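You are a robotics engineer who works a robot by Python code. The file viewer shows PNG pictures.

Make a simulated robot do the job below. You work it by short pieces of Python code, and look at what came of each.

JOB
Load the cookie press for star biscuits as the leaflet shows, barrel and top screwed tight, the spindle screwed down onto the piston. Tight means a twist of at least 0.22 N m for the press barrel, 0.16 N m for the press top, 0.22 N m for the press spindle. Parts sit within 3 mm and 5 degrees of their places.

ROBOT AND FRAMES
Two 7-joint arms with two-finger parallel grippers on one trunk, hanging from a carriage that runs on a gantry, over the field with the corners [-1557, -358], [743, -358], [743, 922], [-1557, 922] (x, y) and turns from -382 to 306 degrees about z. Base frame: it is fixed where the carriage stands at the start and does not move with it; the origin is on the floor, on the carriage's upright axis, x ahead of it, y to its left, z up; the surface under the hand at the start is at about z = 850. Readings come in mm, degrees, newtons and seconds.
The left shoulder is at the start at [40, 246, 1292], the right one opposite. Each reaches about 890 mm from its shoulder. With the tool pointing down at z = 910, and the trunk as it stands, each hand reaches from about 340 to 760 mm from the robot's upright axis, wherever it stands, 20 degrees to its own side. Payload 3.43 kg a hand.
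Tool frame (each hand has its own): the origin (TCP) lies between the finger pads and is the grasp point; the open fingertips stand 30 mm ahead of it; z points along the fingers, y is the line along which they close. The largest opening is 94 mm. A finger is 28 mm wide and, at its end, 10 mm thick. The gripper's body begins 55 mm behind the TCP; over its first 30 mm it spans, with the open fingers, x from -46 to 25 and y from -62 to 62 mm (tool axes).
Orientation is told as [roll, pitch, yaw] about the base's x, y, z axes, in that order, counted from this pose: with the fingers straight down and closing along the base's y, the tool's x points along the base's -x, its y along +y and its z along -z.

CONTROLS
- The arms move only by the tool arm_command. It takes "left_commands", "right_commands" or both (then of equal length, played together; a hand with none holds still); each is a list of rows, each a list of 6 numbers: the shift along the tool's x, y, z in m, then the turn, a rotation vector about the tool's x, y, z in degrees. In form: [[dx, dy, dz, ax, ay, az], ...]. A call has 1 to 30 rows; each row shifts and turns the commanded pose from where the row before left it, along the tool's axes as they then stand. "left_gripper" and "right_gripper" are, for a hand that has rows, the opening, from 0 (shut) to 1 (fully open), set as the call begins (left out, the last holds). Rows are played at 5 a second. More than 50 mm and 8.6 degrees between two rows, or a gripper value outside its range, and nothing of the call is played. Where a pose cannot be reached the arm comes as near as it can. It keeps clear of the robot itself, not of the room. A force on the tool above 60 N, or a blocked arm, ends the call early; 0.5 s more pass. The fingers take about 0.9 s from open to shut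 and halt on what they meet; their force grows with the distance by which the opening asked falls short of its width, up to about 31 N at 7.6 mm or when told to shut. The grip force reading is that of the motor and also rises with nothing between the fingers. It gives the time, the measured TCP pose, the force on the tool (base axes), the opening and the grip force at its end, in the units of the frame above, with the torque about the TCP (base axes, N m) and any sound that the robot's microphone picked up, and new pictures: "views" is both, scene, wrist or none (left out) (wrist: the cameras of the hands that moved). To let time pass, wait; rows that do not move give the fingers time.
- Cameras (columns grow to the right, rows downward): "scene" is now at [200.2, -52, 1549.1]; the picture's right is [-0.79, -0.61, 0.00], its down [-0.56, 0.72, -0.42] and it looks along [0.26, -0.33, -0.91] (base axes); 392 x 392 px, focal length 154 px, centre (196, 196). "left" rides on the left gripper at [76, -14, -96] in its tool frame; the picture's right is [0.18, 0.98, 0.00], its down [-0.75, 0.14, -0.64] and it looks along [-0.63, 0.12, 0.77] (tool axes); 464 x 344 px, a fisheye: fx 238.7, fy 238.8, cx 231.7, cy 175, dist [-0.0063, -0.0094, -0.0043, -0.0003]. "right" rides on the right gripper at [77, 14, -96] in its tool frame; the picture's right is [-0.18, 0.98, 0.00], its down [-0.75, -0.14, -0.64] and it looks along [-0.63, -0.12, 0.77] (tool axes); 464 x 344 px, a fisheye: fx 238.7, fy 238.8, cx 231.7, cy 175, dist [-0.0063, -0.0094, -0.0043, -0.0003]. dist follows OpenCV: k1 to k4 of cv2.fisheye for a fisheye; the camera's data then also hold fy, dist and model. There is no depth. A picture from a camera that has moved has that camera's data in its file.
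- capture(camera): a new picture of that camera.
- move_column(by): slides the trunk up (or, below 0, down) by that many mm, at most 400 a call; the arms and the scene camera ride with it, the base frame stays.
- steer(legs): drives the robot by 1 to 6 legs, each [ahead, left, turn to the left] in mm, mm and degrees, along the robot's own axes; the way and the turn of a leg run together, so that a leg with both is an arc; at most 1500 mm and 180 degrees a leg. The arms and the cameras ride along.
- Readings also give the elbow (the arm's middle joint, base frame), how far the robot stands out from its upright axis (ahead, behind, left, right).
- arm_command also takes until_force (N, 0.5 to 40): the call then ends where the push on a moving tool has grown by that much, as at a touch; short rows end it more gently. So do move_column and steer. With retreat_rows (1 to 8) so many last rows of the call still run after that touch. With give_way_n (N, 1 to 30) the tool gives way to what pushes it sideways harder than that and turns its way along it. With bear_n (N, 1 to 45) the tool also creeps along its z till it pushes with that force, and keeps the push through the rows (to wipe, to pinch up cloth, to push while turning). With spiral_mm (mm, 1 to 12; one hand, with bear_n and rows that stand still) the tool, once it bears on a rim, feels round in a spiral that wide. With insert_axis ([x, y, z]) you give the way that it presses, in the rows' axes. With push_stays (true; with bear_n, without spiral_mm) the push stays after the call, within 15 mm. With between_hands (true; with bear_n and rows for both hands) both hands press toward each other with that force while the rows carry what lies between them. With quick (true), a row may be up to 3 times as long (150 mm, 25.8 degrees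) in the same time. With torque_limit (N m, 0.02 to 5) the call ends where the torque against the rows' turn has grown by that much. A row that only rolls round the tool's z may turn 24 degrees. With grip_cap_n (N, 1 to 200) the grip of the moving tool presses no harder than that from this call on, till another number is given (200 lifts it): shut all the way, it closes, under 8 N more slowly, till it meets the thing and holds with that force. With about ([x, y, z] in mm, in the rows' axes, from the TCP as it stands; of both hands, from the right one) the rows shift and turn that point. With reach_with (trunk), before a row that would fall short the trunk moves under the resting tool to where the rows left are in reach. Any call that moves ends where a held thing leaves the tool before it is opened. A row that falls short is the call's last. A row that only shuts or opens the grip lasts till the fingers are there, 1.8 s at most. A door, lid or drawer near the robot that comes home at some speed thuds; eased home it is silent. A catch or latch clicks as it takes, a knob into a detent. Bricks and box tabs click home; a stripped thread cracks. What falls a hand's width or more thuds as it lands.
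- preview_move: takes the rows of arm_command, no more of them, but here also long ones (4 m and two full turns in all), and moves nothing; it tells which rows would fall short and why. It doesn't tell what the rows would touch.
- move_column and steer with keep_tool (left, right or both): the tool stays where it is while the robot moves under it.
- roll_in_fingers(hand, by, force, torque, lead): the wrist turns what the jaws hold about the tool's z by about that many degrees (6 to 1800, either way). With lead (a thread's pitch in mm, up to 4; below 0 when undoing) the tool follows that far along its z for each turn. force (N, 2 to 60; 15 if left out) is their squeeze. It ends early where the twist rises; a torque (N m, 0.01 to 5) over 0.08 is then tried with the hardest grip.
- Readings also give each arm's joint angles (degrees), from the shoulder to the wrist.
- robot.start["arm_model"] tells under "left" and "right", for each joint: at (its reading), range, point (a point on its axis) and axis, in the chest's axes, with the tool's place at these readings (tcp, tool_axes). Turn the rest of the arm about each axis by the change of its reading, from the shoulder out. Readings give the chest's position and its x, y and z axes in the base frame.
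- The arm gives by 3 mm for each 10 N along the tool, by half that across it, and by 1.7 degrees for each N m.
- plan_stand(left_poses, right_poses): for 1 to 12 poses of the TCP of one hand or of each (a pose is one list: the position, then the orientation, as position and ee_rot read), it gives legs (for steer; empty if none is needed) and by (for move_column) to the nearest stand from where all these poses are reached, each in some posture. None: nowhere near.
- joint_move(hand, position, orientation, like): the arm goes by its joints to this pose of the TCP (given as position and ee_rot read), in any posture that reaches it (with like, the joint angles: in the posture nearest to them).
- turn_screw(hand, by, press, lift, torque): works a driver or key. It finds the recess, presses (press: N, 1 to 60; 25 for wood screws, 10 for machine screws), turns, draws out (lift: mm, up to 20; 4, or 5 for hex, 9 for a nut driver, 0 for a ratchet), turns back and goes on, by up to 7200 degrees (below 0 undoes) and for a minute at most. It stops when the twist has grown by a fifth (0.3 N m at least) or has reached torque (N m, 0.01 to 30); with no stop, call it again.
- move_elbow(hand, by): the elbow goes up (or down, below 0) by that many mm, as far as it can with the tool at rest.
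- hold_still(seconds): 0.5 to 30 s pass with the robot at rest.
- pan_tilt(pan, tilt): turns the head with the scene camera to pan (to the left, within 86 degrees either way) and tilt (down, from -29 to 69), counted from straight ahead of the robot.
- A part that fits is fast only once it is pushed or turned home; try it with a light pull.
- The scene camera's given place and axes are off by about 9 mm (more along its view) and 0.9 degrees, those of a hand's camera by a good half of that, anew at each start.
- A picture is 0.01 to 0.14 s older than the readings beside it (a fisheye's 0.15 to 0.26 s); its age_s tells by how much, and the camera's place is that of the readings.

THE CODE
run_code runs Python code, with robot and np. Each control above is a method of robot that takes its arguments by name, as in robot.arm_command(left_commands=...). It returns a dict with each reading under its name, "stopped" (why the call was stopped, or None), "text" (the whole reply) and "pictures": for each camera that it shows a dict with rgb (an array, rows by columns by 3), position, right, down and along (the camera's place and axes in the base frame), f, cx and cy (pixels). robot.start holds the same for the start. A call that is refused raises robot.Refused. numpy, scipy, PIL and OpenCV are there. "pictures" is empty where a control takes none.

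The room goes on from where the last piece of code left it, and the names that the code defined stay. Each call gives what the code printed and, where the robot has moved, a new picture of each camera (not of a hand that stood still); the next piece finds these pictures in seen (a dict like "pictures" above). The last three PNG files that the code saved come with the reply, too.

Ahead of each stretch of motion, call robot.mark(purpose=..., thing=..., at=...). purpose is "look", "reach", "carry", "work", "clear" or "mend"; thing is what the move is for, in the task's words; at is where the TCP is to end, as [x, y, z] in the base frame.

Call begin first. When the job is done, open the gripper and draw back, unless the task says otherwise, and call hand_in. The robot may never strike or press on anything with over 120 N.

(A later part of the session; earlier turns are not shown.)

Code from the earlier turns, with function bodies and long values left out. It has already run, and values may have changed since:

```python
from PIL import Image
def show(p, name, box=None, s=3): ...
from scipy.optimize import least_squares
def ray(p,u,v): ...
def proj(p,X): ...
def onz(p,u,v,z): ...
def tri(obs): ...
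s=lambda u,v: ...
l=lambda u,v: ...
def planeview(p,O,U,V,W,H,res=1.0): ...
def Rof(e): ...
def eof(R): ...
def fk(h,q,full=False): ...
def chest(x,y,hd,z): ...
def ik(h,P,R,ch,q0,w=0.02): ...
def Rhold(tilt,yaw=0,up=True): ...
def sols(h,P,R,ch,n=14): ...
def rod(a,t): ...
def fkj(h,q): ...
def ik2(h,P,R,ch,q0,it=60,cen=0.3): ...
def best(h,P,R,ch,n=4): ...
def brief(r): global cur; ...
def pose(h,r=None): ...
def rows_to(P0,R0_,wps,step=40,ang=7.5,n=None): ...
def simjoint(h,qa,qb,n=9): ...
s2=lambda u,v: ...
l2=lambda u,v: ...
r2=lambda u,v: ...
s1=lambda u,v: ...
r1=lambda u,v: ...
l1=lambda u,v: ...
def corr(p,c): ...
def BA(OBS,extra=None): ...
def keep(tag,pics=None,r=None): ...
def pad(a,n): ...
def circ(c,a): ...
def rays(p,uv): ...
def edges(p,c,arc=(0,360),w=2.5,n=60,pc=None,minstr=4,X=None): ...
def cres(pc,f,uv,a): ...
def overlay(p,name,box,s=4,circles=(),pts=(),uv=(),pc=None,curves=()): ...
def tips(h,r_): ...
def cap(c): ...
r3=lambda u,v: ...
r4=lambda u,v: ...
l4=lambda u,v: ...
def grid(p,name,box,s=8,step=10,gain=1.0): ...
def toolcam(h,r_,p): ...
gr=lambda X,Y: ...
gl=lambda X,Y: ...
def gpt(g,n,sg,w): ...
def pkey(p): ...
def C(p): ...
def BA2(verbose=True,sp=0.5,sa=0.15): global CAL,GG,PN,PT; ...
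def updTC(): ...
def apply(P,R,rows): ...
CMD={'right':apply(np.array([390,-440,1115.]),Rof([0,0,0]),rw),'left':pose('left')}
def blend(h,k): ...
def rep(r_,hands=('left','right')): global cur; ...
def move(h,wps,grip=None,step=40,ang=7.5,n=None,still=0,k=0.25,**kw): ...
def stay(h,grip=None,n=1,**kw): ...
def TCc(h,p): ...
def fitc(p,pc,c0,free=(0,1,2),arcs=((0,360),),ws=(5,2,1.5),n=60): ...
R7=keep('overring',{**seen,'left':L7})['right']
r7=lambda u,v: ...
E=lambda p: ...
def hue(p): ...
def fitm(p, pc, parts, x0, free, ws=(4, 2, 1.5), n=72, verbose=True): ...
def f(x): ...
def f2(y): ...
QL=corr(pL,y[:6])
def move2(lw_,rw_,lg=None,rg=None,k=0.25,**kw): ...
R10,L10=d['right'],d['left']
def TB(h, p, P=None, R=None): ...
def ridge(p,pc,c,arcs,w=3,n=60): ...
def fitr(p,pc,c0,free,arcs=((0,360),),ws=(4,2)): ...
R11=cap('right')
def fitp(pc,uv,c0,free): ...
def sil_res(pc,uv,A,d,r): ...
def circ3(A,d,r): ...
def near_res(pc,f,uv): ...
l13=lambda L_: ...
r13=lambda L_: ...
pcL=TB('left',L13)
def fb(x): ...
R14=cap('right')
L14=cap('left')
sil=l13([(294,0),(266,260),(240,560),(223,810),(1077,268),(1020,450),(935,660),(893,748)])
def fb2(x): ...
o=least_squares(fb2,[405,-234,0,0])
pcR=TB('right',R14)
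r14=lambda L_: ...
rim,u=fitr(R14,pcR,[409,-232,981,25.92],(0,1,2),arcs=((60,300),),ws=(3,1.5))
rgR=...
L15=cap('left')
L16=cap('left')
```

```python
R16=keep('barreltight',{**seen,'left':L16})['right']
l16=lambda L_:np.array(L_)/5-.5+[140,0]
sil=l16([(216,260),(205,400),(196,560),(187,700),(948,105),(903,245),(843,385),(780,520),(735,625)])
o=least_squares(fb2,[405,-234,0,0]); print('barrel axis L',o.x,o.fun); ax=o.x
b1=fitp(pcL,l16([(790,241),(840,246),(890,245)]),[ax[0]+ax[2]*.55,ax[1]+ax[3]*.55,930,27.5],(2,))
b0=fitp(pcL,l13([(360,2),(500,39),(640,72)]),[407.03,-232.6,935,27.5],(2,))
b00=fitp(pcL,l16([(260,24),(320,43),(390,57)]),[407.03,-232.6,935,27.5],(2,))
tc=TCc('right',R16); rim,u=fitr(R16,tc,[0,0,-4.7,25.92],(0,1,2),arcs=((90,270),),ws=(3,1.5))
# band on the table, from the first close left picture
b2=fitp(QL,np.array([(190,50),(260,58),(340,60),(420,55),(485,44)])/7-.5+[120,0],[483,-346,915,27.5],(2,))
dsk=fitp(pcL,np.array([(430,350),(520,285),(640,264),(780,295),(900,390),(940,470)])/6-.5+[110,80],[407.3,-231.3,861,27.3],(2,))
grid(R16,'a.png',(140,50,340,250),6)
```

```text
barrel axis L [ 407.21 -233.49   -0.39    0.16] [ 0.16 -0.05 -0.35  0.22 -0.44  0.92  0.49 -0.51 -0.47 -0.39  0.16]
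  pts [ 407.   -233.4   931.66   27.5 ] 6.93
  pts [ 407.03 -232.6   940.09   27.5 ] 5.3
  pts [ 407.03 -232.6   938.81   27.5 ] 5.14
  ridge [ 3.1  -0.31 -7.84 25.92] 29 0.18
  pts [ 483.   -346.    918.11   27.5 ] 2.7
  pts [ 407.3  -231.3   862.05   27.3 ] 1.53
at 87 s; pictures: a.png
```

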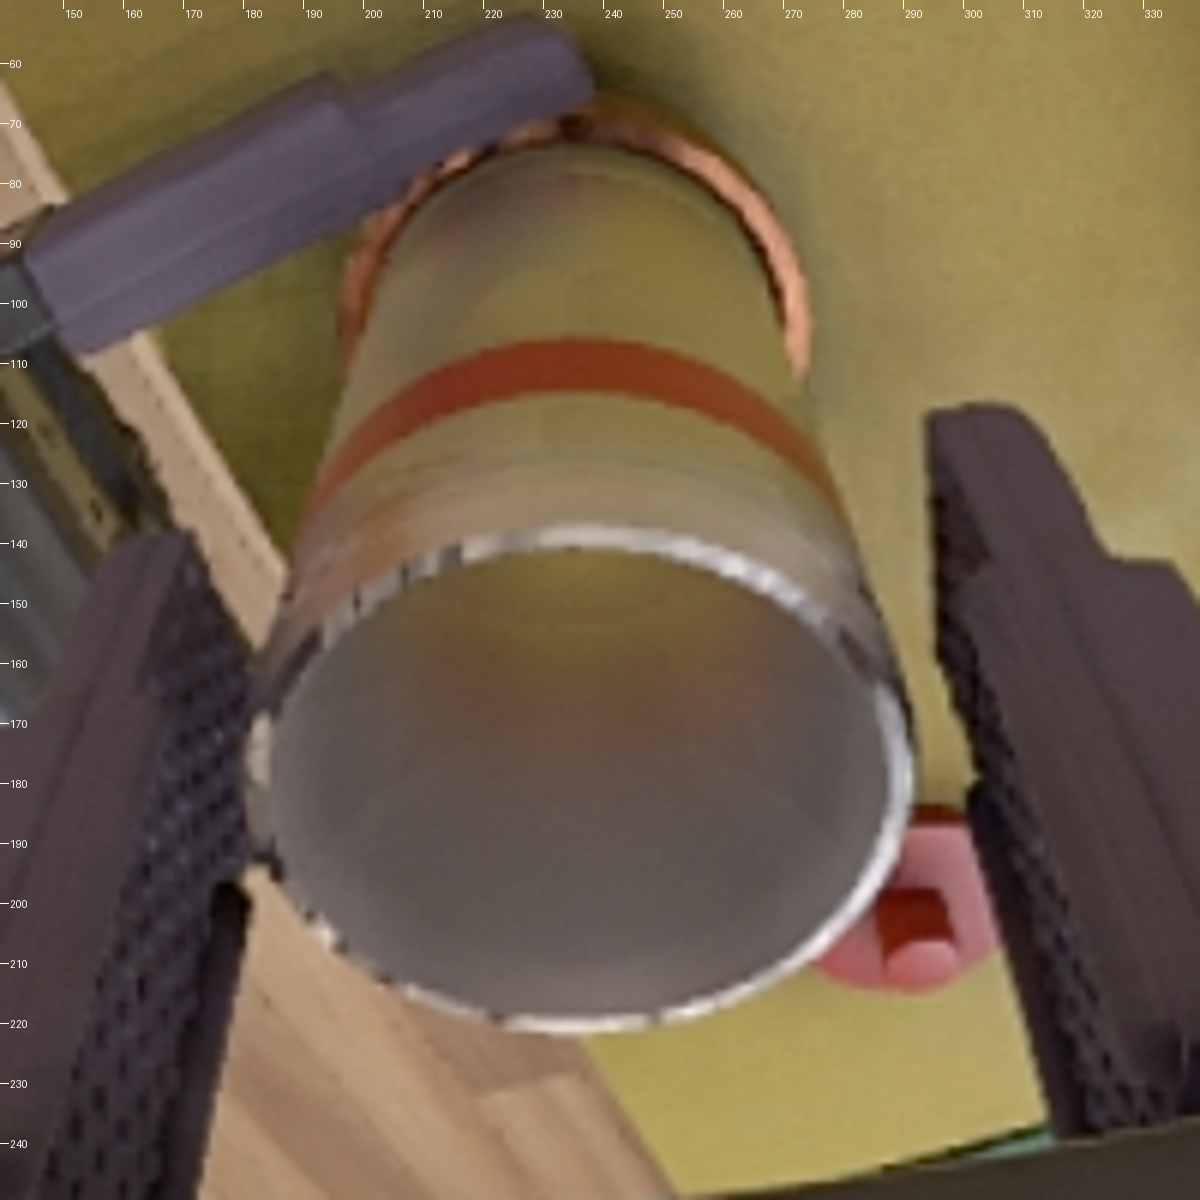

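```python
def oncyl(pc,uv,xy,r):
    out=[]
    for d in rays(pc,np.array(uv,float)):
        o_=pc['position'][:2]-xy; a=d[:2]@d[:2]; b=o_@d[:2]; c=o_@o_-r*r; t=(-b-np.sqrt(max(b*b-a*c,0)))/a
        out.append(pc['position'][2]+t*d[2])
    return np.array(out)
print('touch',oncyl(pcL,l13([(360,2),(500,39),(640,72)]),[407.03,-232.6],27.5))
print('first stroke',oncyl(pcL,l16([(260,24),(320,43),(390,57)]),[407.03,-232.6],27.5))
print('tight',oncyl(pcL,l16([(790,241),(840,246),(890,245)]),[407.0,-233.4],27.5))
a=L10['rgb'].astype(float); grid(L10,'a.png',(110,0,200,90),10)
print('on table',oncyl(QL,np.array([(260,58),(340,60),(420,55)])/7-.5+[120,0],[483,-346],27.5),'foot',oncyl(QL,np.array([(300,472),(340,471),(380,465)])/7-.5+[120,0],[483,-346],27.3))
pts=np.array([(600,536),(560,1024),(258,760),(901,770),(400,578),(780,590),(850,925),(400,992),(730,995),(300,905)])/6-.5+[140,50]
rim=fitp(tc,pts,[0,0,-4.7,25.92],(0,1,2))
P,R=pose('right'); print('rim in base',P+R@rim[:3])
```

```text
touch [947.42 947.47 947.49]
first stroke [944.62 945.02 945.43]
tight [938.96 938.87 938.33]
on table [925.86 926.19 926.73] foot [848.68 848.83 849.11]
  pts [ 0.42  0.27 -5.58 25.92] 1.02
rim in base [ 407.47 -233.64  971.68]
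at 87 s; pictures: a.png
```

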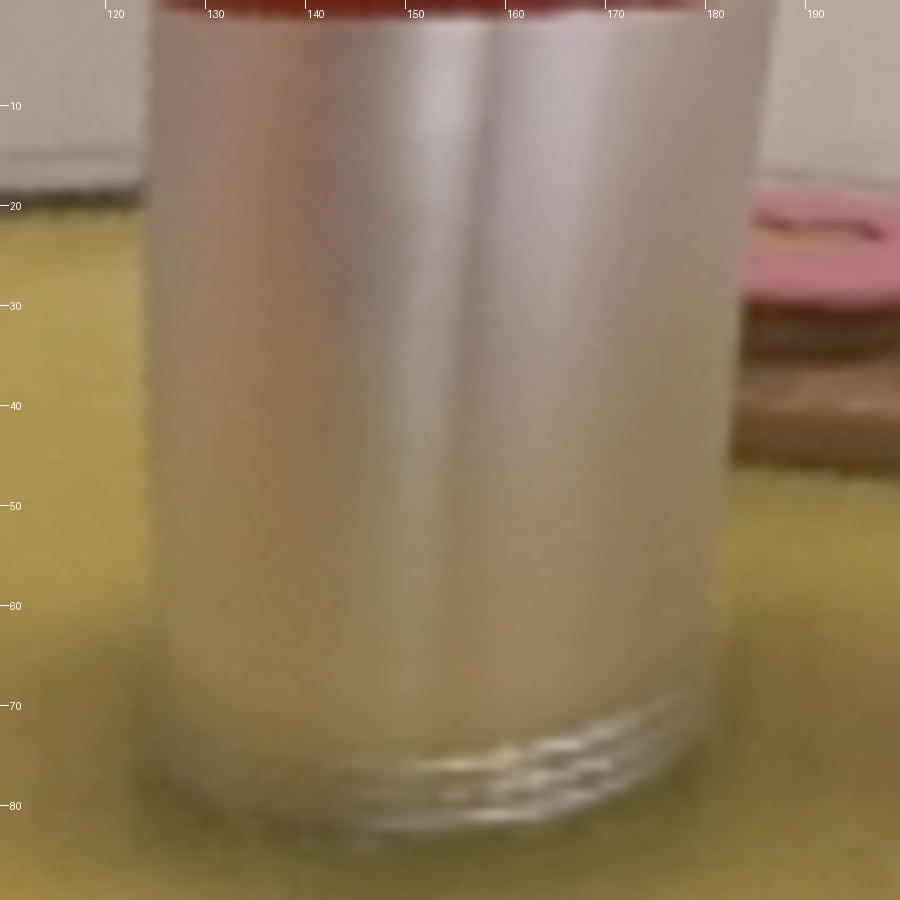

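```python
P,R=CMD['right']
robot.mark(purpose='reach',thing='dough',at=[367,-361.6,950])
wps=[(P+[0,0,42],Rof([0,0,167.7])),([398,-262,1020],Rof([0,0,165])),([372,-345,1000],Rof([0,0,158])),([367,-361.3,975],Rof([0,0,155])),([367,-361.3,950],Rof([0,0,155]))]
move('right',wps,grip=0.75,n=[2,1,3,1,2],k=0.5)
R17=cap('right'); L17=cap('left'); keep('atdough',{'left':L17,'right':R17})
tc=TCc('right',R17)
overlay(R17,'a.png',(140,60,340,230),6,[[0,0,18,22.5],[0,0,100,22.5]],pc=tc); grid(L17,'b.png',(140,0,464,215),4)
```

```text
t 89.1 stopped: None
  right P [367.5, -363.0, 951.8] rot [0.0, 0.0, 155.5] F [0.0, 0.2, 1.8] T [0.03, -0.03, 0.01] w 70.1 g 0.1 q [85.6, 50.3, -116.6, 112.7, -63.0, -13.7, -23.9]
  read-cmd [ 0.5 -1.7  1.8] [0.  0.  0.5]
at 89 s; pictures: scene, right, a.png, b.png
```

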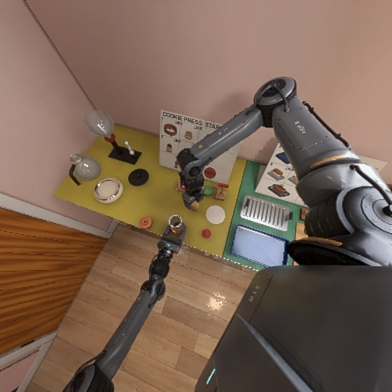

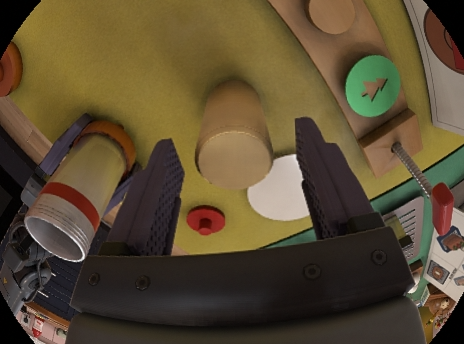

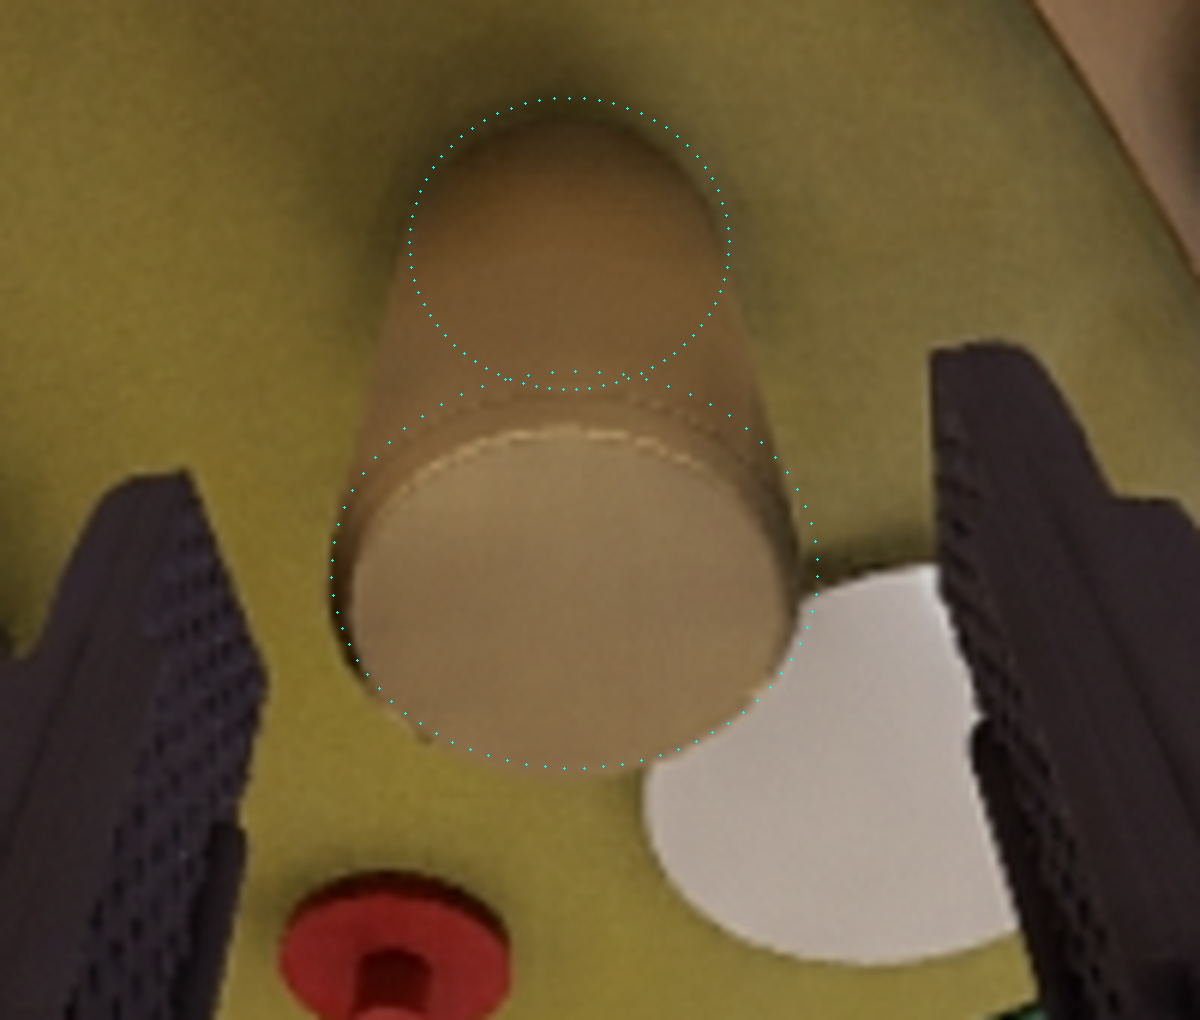

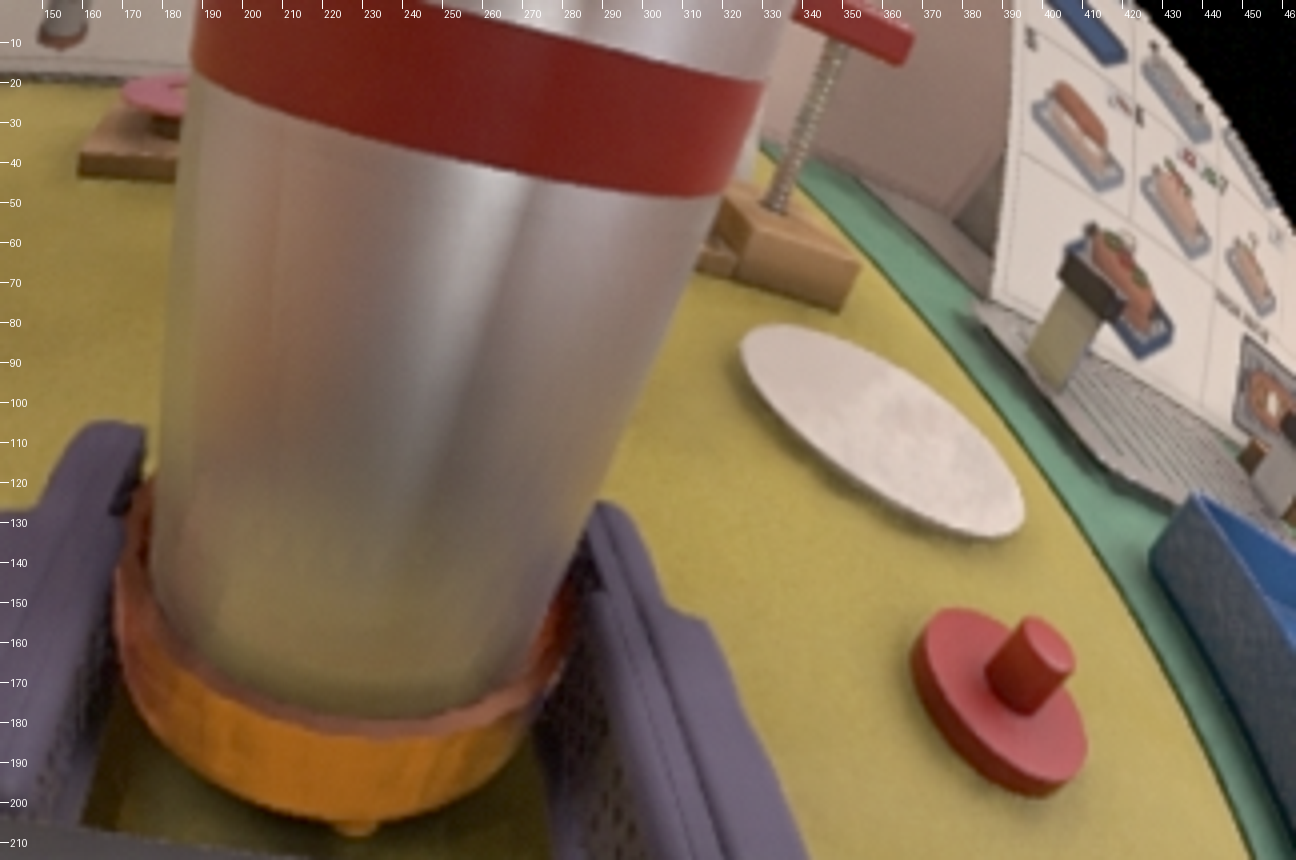

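```python
g=lambda L_:np.array(L_)/6-.5+[140,60]
top=g([(570,430),(352,595),(787,605),(575,774),(430,478),(715,480),(720,725),(430,733)]); sl=g([(333,570),(372,380),(398,270),(798,560),(756,370),(731,270)]); bo=g([(565,119),(480,141),(650,141)])
def fd(x):
    return np.r_[near_res(tc,lambda a:circ([x[0],x[1],x[2],x[3]],a),top),sil_res(tc,sl,np.r_[x[:2],0],np.array([0,0,1.]),x[4])*1.5,near_res(tc,lambda a:circ([x[0],x[1],x[2]+81,x[4]-0.5],a),bo)]
o=least_squares(fd,[0,0,18,20.5,22]); print(o.x,o.fun)
```

```text
[ 0.76 -0.55 12.58 19.09 21.45] [ 0.27  0.37  0.79 -0.29 -0.73 -0.24  0.02 -0.38 -0.3   0.35  0.54 -0.7  -0.05  0.17 -0.15  0.08  0.07]
at 89 s; pictures: none, as the robot has not moved
```

```python
stay('right',grip=0,grip_cap_n=12,n=2)
R18=cap('right'); overlay(R18,'a.png',(140,60,340,230),6,[[0,0,15,19.7],[0,0,97,22]],pc=tc)
```

```text
t 91.3 stopped: None
  right P [367.1, -362.9, 951.5] rot [0.0, 0.0, 155.0] F [0.2, 1.2, -0.6] T [0.0, 0.01, -0.02] w 44.2 g 12.2 q [85.5, 50.3, -116.5, 112.7, -63.1, -13.8, -23.5]
  > left_mean force: [-0.41, -0.18, -0.1]
  > right_mean force: [0.18, 0.05, 0.01]
at 91 s; pictures: scene, right, a.png
```

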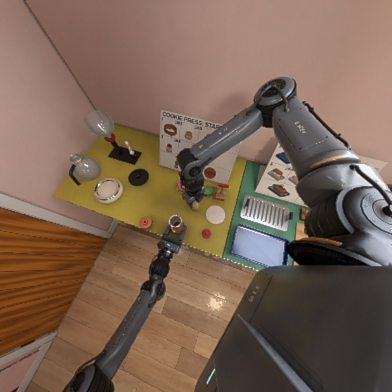

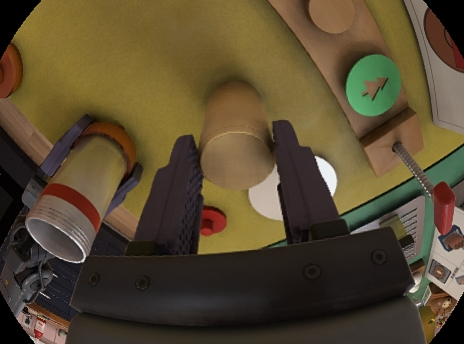

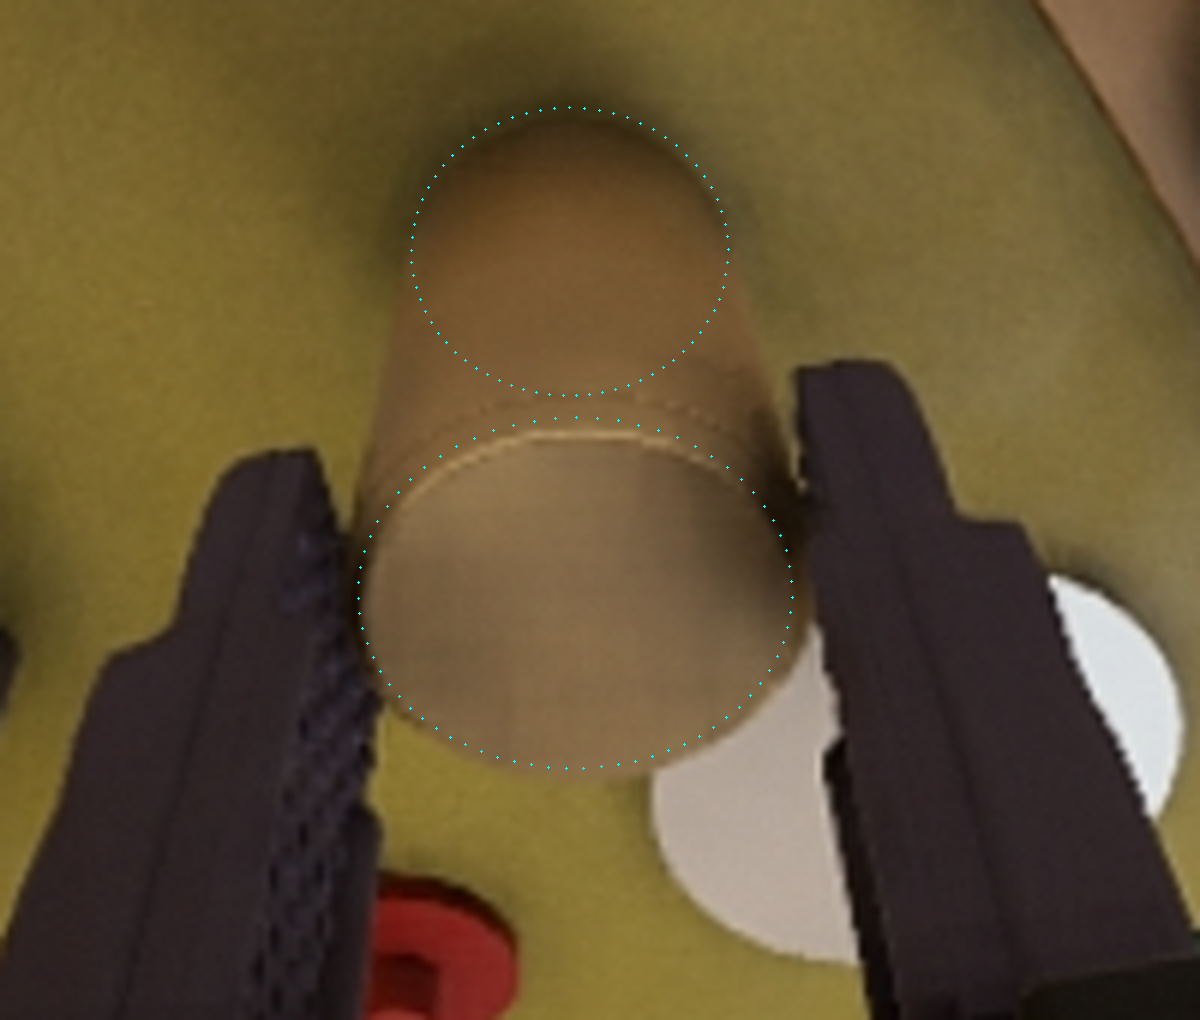

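```python
robot.mark(purpose='carry',thing='dough',at=[408.5,-234,1003])
P,R=CMD['right']; R1=Rof([0,0,155])
wps=[(P+[0,0,30],R1),([372,-345,1050],R1),([385,-305,1090],R1),([404,-248,1094],R1),([408.5,-234,1082],R1)]
move('right',wps,n=[1,2,2,2,2])
R19=cap('right'); L19=cap('left'); keep('doughover',{'left':L19,'right':R19})
grid(R19,'a.png',(170,50,310,200),8); grid(L19,'b.png',(140,0,400,120),4)
```

```text
t 93.5 stopped: None
  right P [410.1, -232.6, 1081.2] rot [0.0, 0.0, 155.0] F [-0.6, -0.5, -0.8] T [0.01, 0.02, 0.0] w 44.2 g 11.6 q [106.1, 29.5, -114.7, 121.0, -68.7, 3.7, 5.9]
  read-cmd [ 1.6  1.4 -0.8] [ 0. -0. -0.]
at 94 s; pictures: scene, right, a.png, b.png
```

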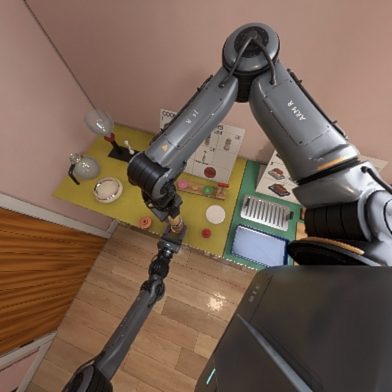

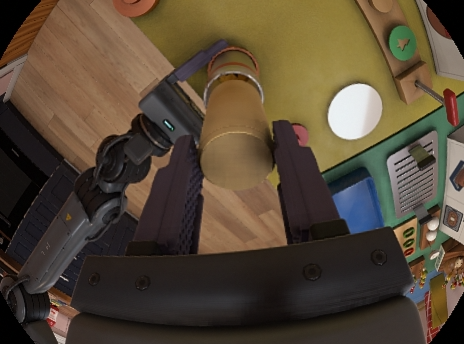

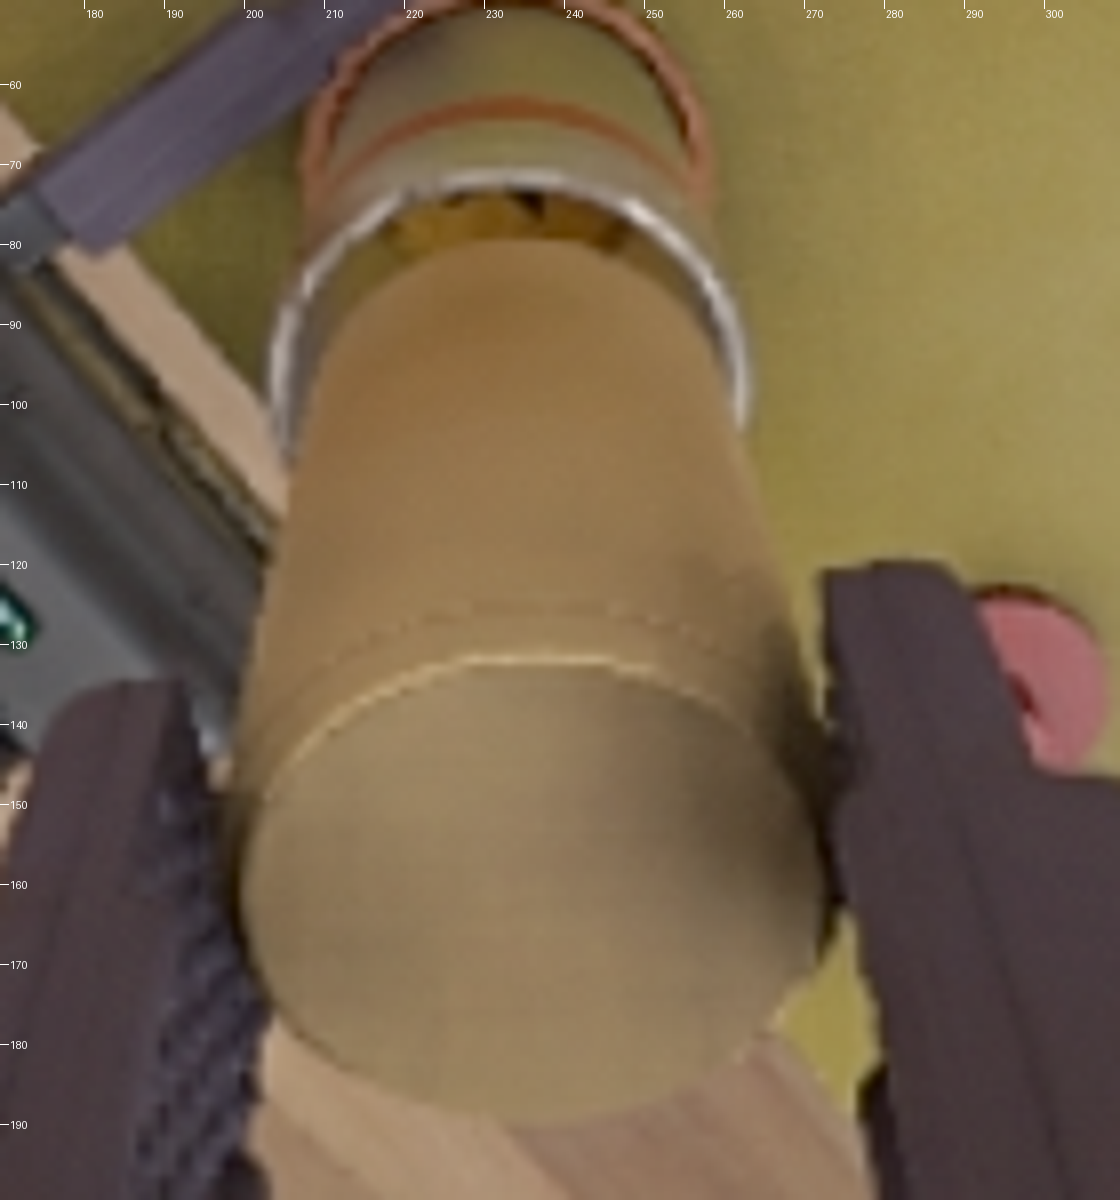

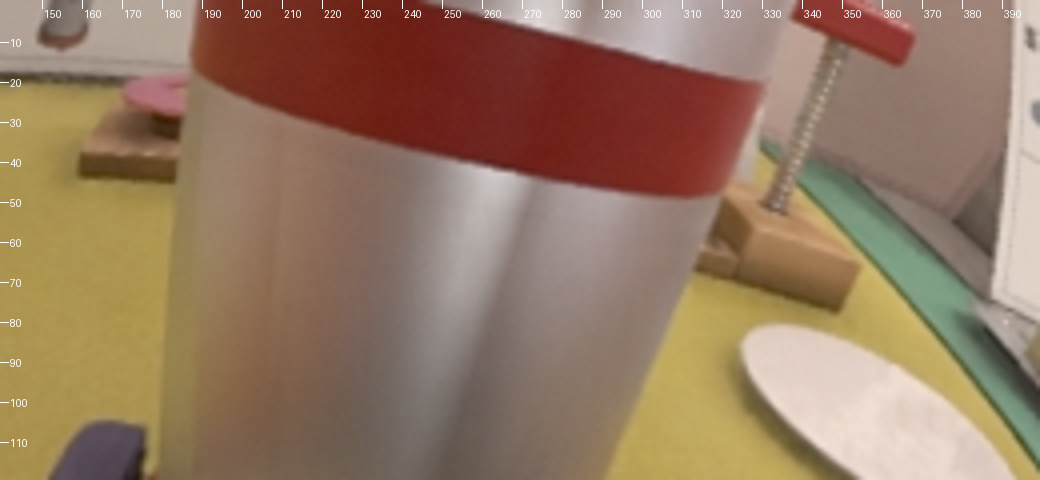

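```python
tc=TCc('right',R19); P,R=CMD['right']
rim,u=fitr(R19,tc,[0,0,110.5,25.92],(0,1),arcs=((-90,90),),ws=(2.5,1.5))
rim2,u=fitr(R19,tc,rim,(0,1,2),arcs=((-90,90),),ws=(1.5,))
g=lambda L_:np.array(L_)/8-.5+[170,50]
ft=fitp(tc,g([(520,238),(420,256),(350,310),(620,256),(685,310),(318,380),(718,375)]),[0,0,99,22],(0,1))
overlay(R19,'a.png',(170,50,310,200),8,[rim,ft],uv=u,pc=tc)
```

```text
ridge [ -2.25  -1.47 110.5   25.92] 27 0.09
  ridge [ -2.64  -1.56 112.3   25.92] 27 0.09
  pts [-1.71 -0.44 99.   22.  ] 0.42
at 94 s; pictures: a.png
```

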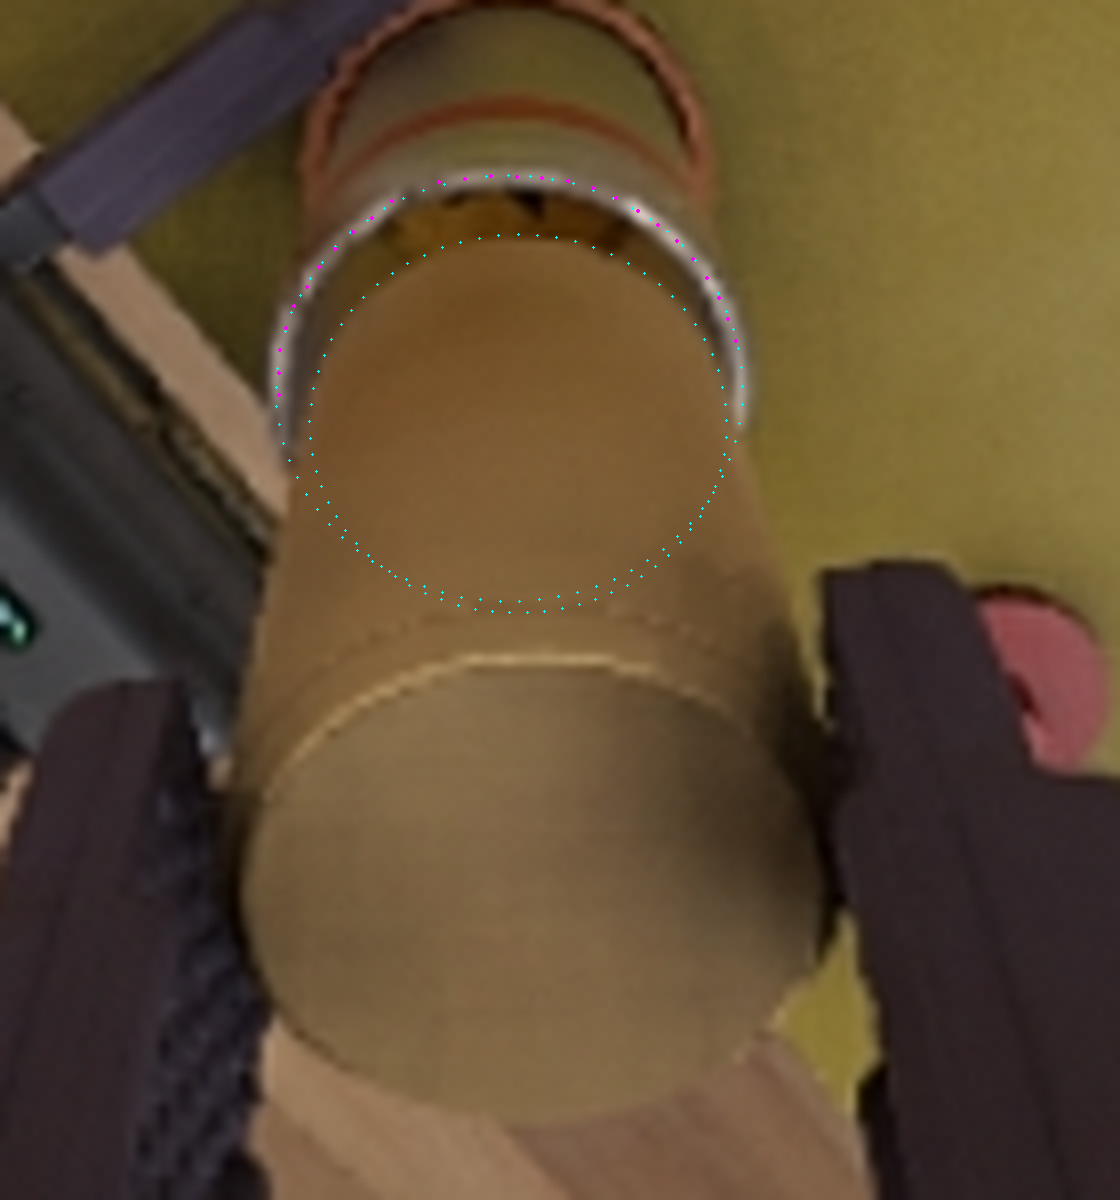

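```python
P,R=CMD['right']; P1=P+R@[-0.6,-1.1,5]
r_=move('right',[(P1,R),(P1+[0,0,-73],R)],n=[1,10],until_force=4)
R20=cap('right'); grid(R20,'a.png',(150,60,330,220),6)
```

```text
t 97.0 stopped: None
  right P [406.7, -233.5, 1001.9] rot [0.0, 0.0, 155.0] F [0.4, -0.6, -1.3] T [-0.02, 0.04, 0.03] w 44.2 g 12.0 q [96.8, 27.1, -120.2, 115.4, -62.9, -5.6, 2.0]
  read-cmd [-2.12 -1.1  -1.9 ] [ 0. -0. -0.]
at 97 s; pictures: scene, right, a.png
```

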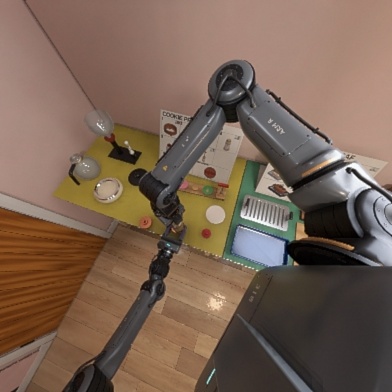

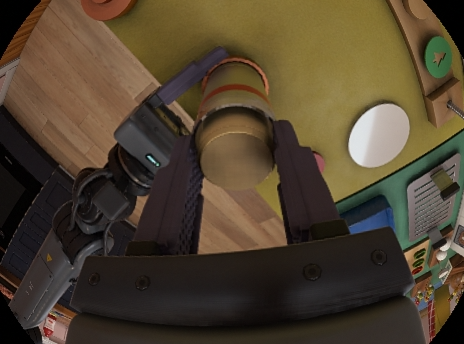

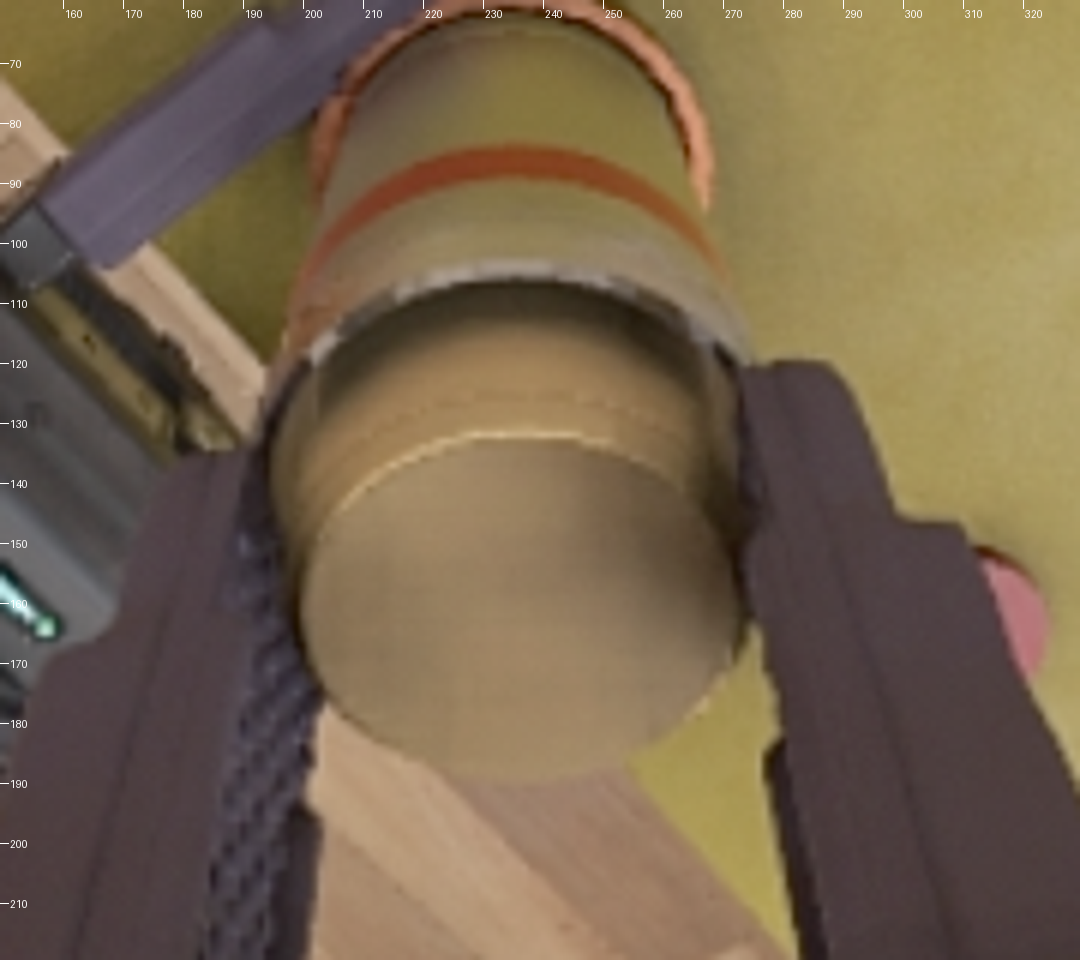

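```python
robot.mark(purpose='clear',thing='dough',at=[408,-233,1003])
stay('right',grip=0.6,n=2)
R21=cap('right'); L21=cap('left'); keep('doughin',{'left':L21,'right':R21}); grid(R21,'a.png',(170,70,310,200),8)
```

```text
t 98.0 stopped: None
  right P [408.3, -232.8, 1002.7] rot [0.0, 0.0, 155.0] F [-0.6, 0.2, 0.3] T [0.0, 0.03, -0.06] w 56.2 g 0.0 q [96.8, 27.1, -120.1, 115.4, -63.0, -5.6, 2.1]
  > left_mean force: [-0.57, -0.15, -0.09]
  > right_mean force: [-0.01, -0.05, -0.47]
at 98 s; pictures: scene, right, a.png
```

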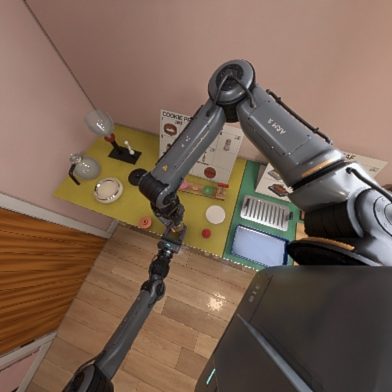

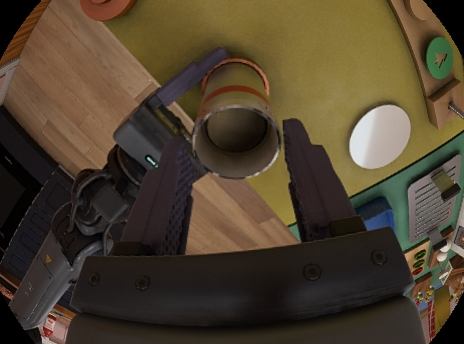

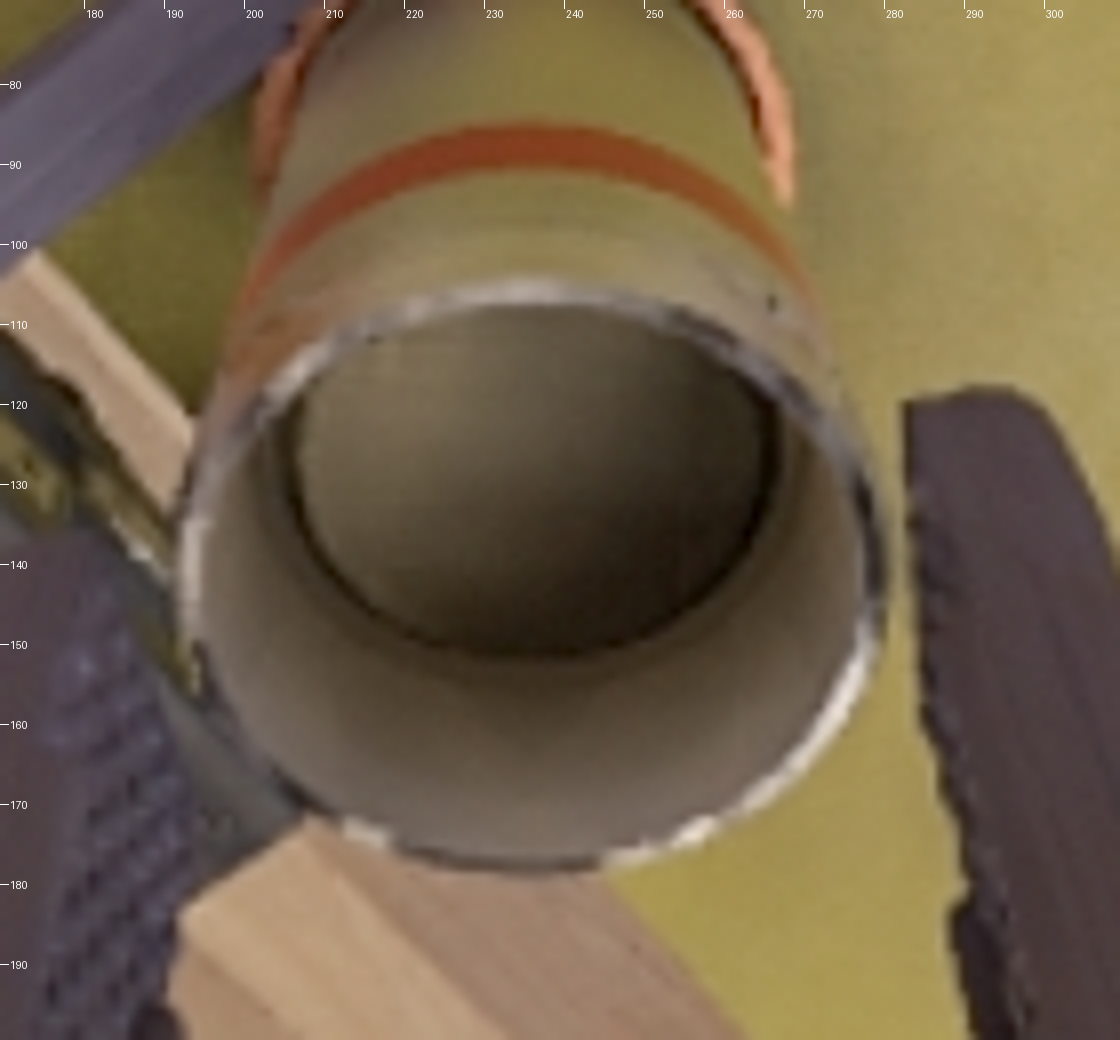

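```python
g=lambda L_:np.array(L_)/8-.5+[170,70]
rim=fitp(tc,g([(530,291),(190,560),(875,570),(520,866),(300,375),(760,375),(820,735),(365,830),(680,835)]),[0,0,31,25.92],(0,1,2))
dg=fitp(tc,g([(298,460),(764,450),(530,650),(370,615),(690,605)]),[rim[0],rim[1],58,21],(2,1))
print('dough top below rim',dg[2]-rim[2]); P,R=pose('right'); print('rim',P+R@rim[:3],CMD['right'][0]+R@rim[:3])
ims=[grid(R7,None,(360,40,430,115),8),grid(L17,None,(355,140,425,210),8)]
W_=Image.new('RGB',(1130,600)); W_.paste(ims[0],(0,0)); W_.paste(ims[1],(570,0)); W_.save('a.png')
ims=[grid(R7,None,(55,140,130,215),8),grid(R11,None,(40,100,110,175),8)]
W_=Image.new('RGB',(1180,600)); W_.paste(ims[0],(0,0)); W_.paste(ims[1],(610,0)); W_.save('b.png')
```

```text
pts [-1.64  0.24 32.89 25.92] 0.73
  pts [-1.64  0.26 57.21 21.  ] 1.33
dough top below rim 24.32515516561231
rim [ 406.71 -232.32  969.81] [ 406.7  -232.2   970.44]
at 98 s; pictures: a.png, b.png
```

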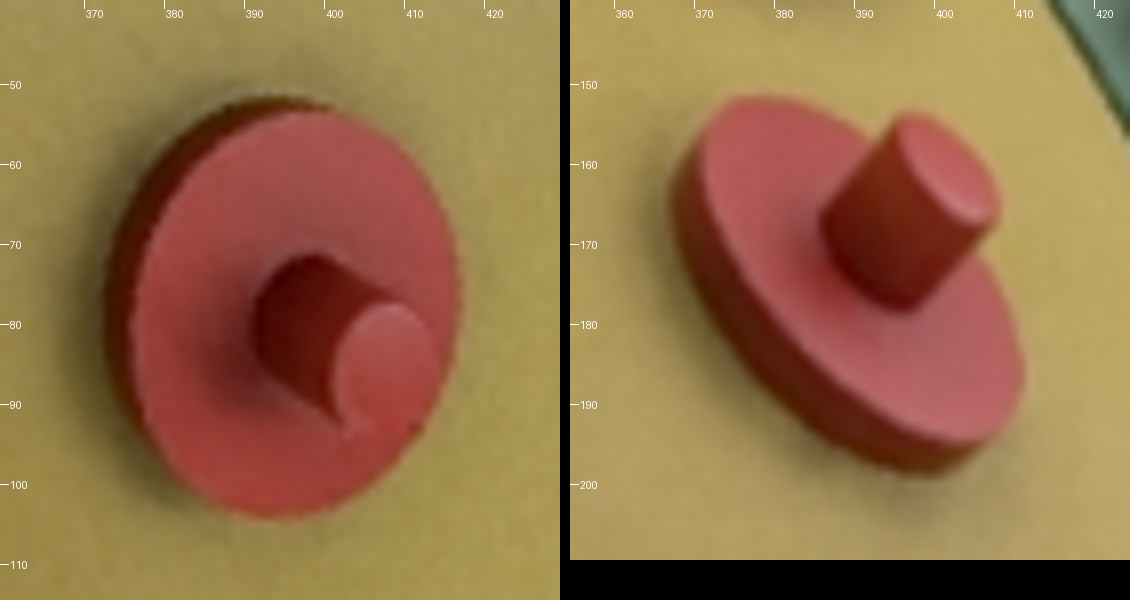

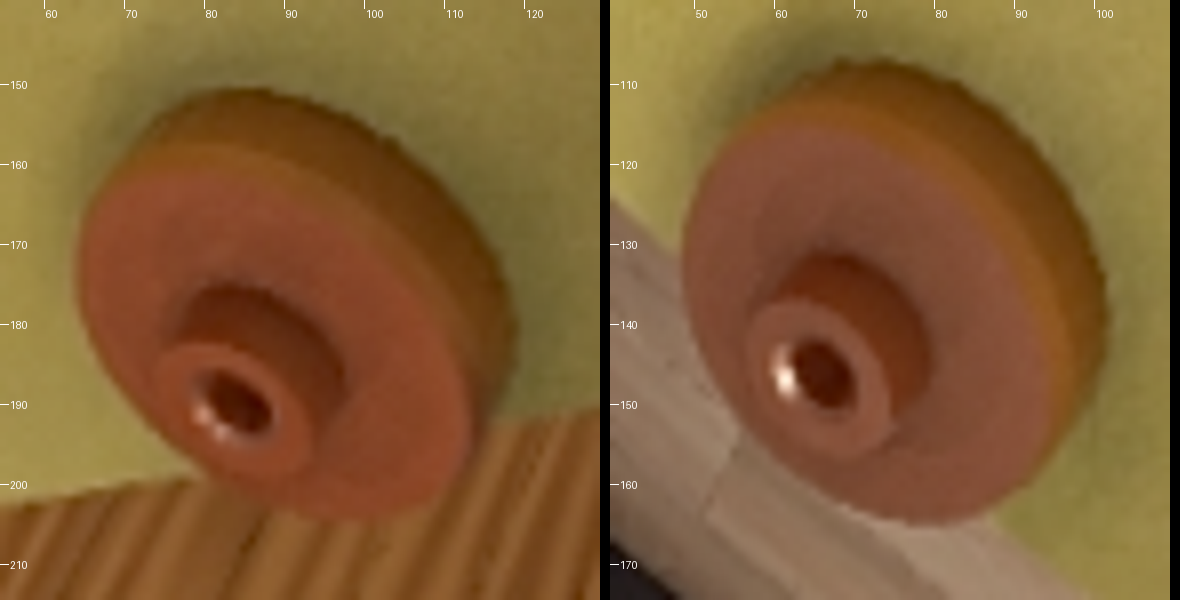

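```python
def fitmulti(sets,x0,names):
    # sets: list of (camera, uv, function x->circle)
    def f(x): return np.concatenate([near_res(pc,(lambda a,c=fn(x):circ(c,a)),uv) for pc,uv,fn in sets])
    o=least_squares(f,x0,loss='soft_l1'); print(dict(zip(names,o.x.round(1).tolist())),np.abs(o.fun).max().round(1)); return o.x
a=lambda L_:np.array(L_)/8-.5+[360,40]; b=lambda L_:(np.array(L_)-[570,0])/8-.5+[355,140]
pA,pB=C(R7),TB('left',L17)
xp=fitmulti([(pA,a([(310,110),(134,330),(275,520),(462,290),(200,170),(170,460),(400,455),(410,150)]),lambda x:[x[0],x[1],x[2],x[3]]),
 (pB,b([(760,95),(703,160),(760,290),(860,395),(960,441),(1024,375),(1000,285),(850,118)]),lambda x:[x[0],x[1],x[2],x[3]]),
 (pA,a([(388,303),(334,380),(438,360),(380,437)]),lambda x:[x[0],x[1],x[4],x[5]]),(pB,b([(912,112),(899,135),(930,195),(980,223),(1001,200),(965,140)]),lambda x:[x[0],x[1],x[4],x[5]]),
 (pA,a([(104,310),(160,160),(260,97)]),lambda x:[x[0],x[1],x[6],x[3]]),(pB,b([(670,205),(730,335),(830,440),(925,477)]),lambda x:[x[0],x[1],x[6],x[3]])],[265,-251,856,23.5,870,7,850],'x y ztop r zknob rknob zbot'.split())
a=lambda L_:np.array(L_)/8-.5+[55,140]; b=lambda L_:(np.array(L_)-[610,0])/8-.5+[40,100]
pB=TB('right',R11,np.array([482.4,-345.8,954.7]),Rof([-0.2,0,150]))
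xt=fitmulti([(pA,a([(190,168),(78,275),(160,440),(345,520),(470,430),(370,250)]),lambda x:[x[0],x[1],x[2],x[3]]),
 (pB,b([(800,125),(684,260),(770,455),(925,525),(1052,400),(970,205)]),lambda x:[x[0],x[1],x[2],x[3]]),
 (pA,a([(205,341),(153,385),(260,474),(313,435),(275,370)]),lambda x:[x[0],x[1],x[4],x[5]]),(pB,b([(800,297),(747,355),(840,456),(893,405),(865,330)]),lambda x:[x[0],x[1],x[4],x[5]]),
 (pA,a([(235,88),(390,140),(490,250),(518,335)]),lambda x:[x[0],x[1],x[6],x[7]]),(pB,b([(860,59),(990,110),(1085,230),(1109,310)]),lambda x:[x[0],x[1],x[6],x[7]])],[571,-198,866,29,876,11,850,31],'x y ztop r zboss rboss zbot rbot'.split())
```

```text
{'x': 264.4, 'y': -250.1, 'ztop': 857.3, 'r': 24.3, 'zknob': 872.1, 'rknob': 8.2, 'zbot': 851.3} 3.0
{'x': 571.8, 'y': -196.9, 'ztop': 864.1, 'r': 31.1, 'zboss': 874.0, 'rboss': 12.3, 'zbot': 849.8, 'rbot': 33.1} 0.8
at 98 s; pictures: none, as the robot has not moved
```

```python
robot.mark(purpose='reach',thing='piston',at=[264.5,-250.2,893])
P,R=CMD['right']; R1=Rof([0,0,135])
wps=[(P+[-10,-2,12],Rof([0,0,153])),([320,-245,1008],Rof([0,0,143])),([275,-250,965],Rof([0,0,137])),([264.5,-250.2,925],R1),([264.5,-250.2,893],R1)]
move('right',wps,grip=0.4,n=[1,2,2,2,2],k=0.3)
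R22=cap('right'); L22=cap('left'); keep('atpiston',{'left':L22,'right':R22}); tc=TCc('right',R22)
pd,u=fitm(R22,tc,[(hue(R22),0,0,(130,230)),(hue(R22),6,0,(-45,45))],[0,0,36.5,24],(0,1,2),ws=(5,3,1.5))
overlay(R22,'a.png',(170,80,310,200),8,[pd,pd+[0,0,-15,-16]],uv=u,pc=tc); grid(L22,'b.png',(330,110,464,230),8)
```

```text
t 100.3 stopped: None
  right P [264.4, -248.8, 892.9] rot [0.2, -0.1, 134.9] F [-0.3, 0.2, 0.0] T [0.01, 0.02, -0.05] w 37.8 g 0.1 q [76.4, 38.4, -125.6, 124.5, -57.1, -32.5, 16.7]
  read-cmd [-0.1  1.4 -0.1] [-0.07  0.21 -0.1 ]
  fit [-2.47 -0.47 39.54 24.  ] n 37 med 0.1
at 100 s; pictures: scene, right, a.png, b.png
```

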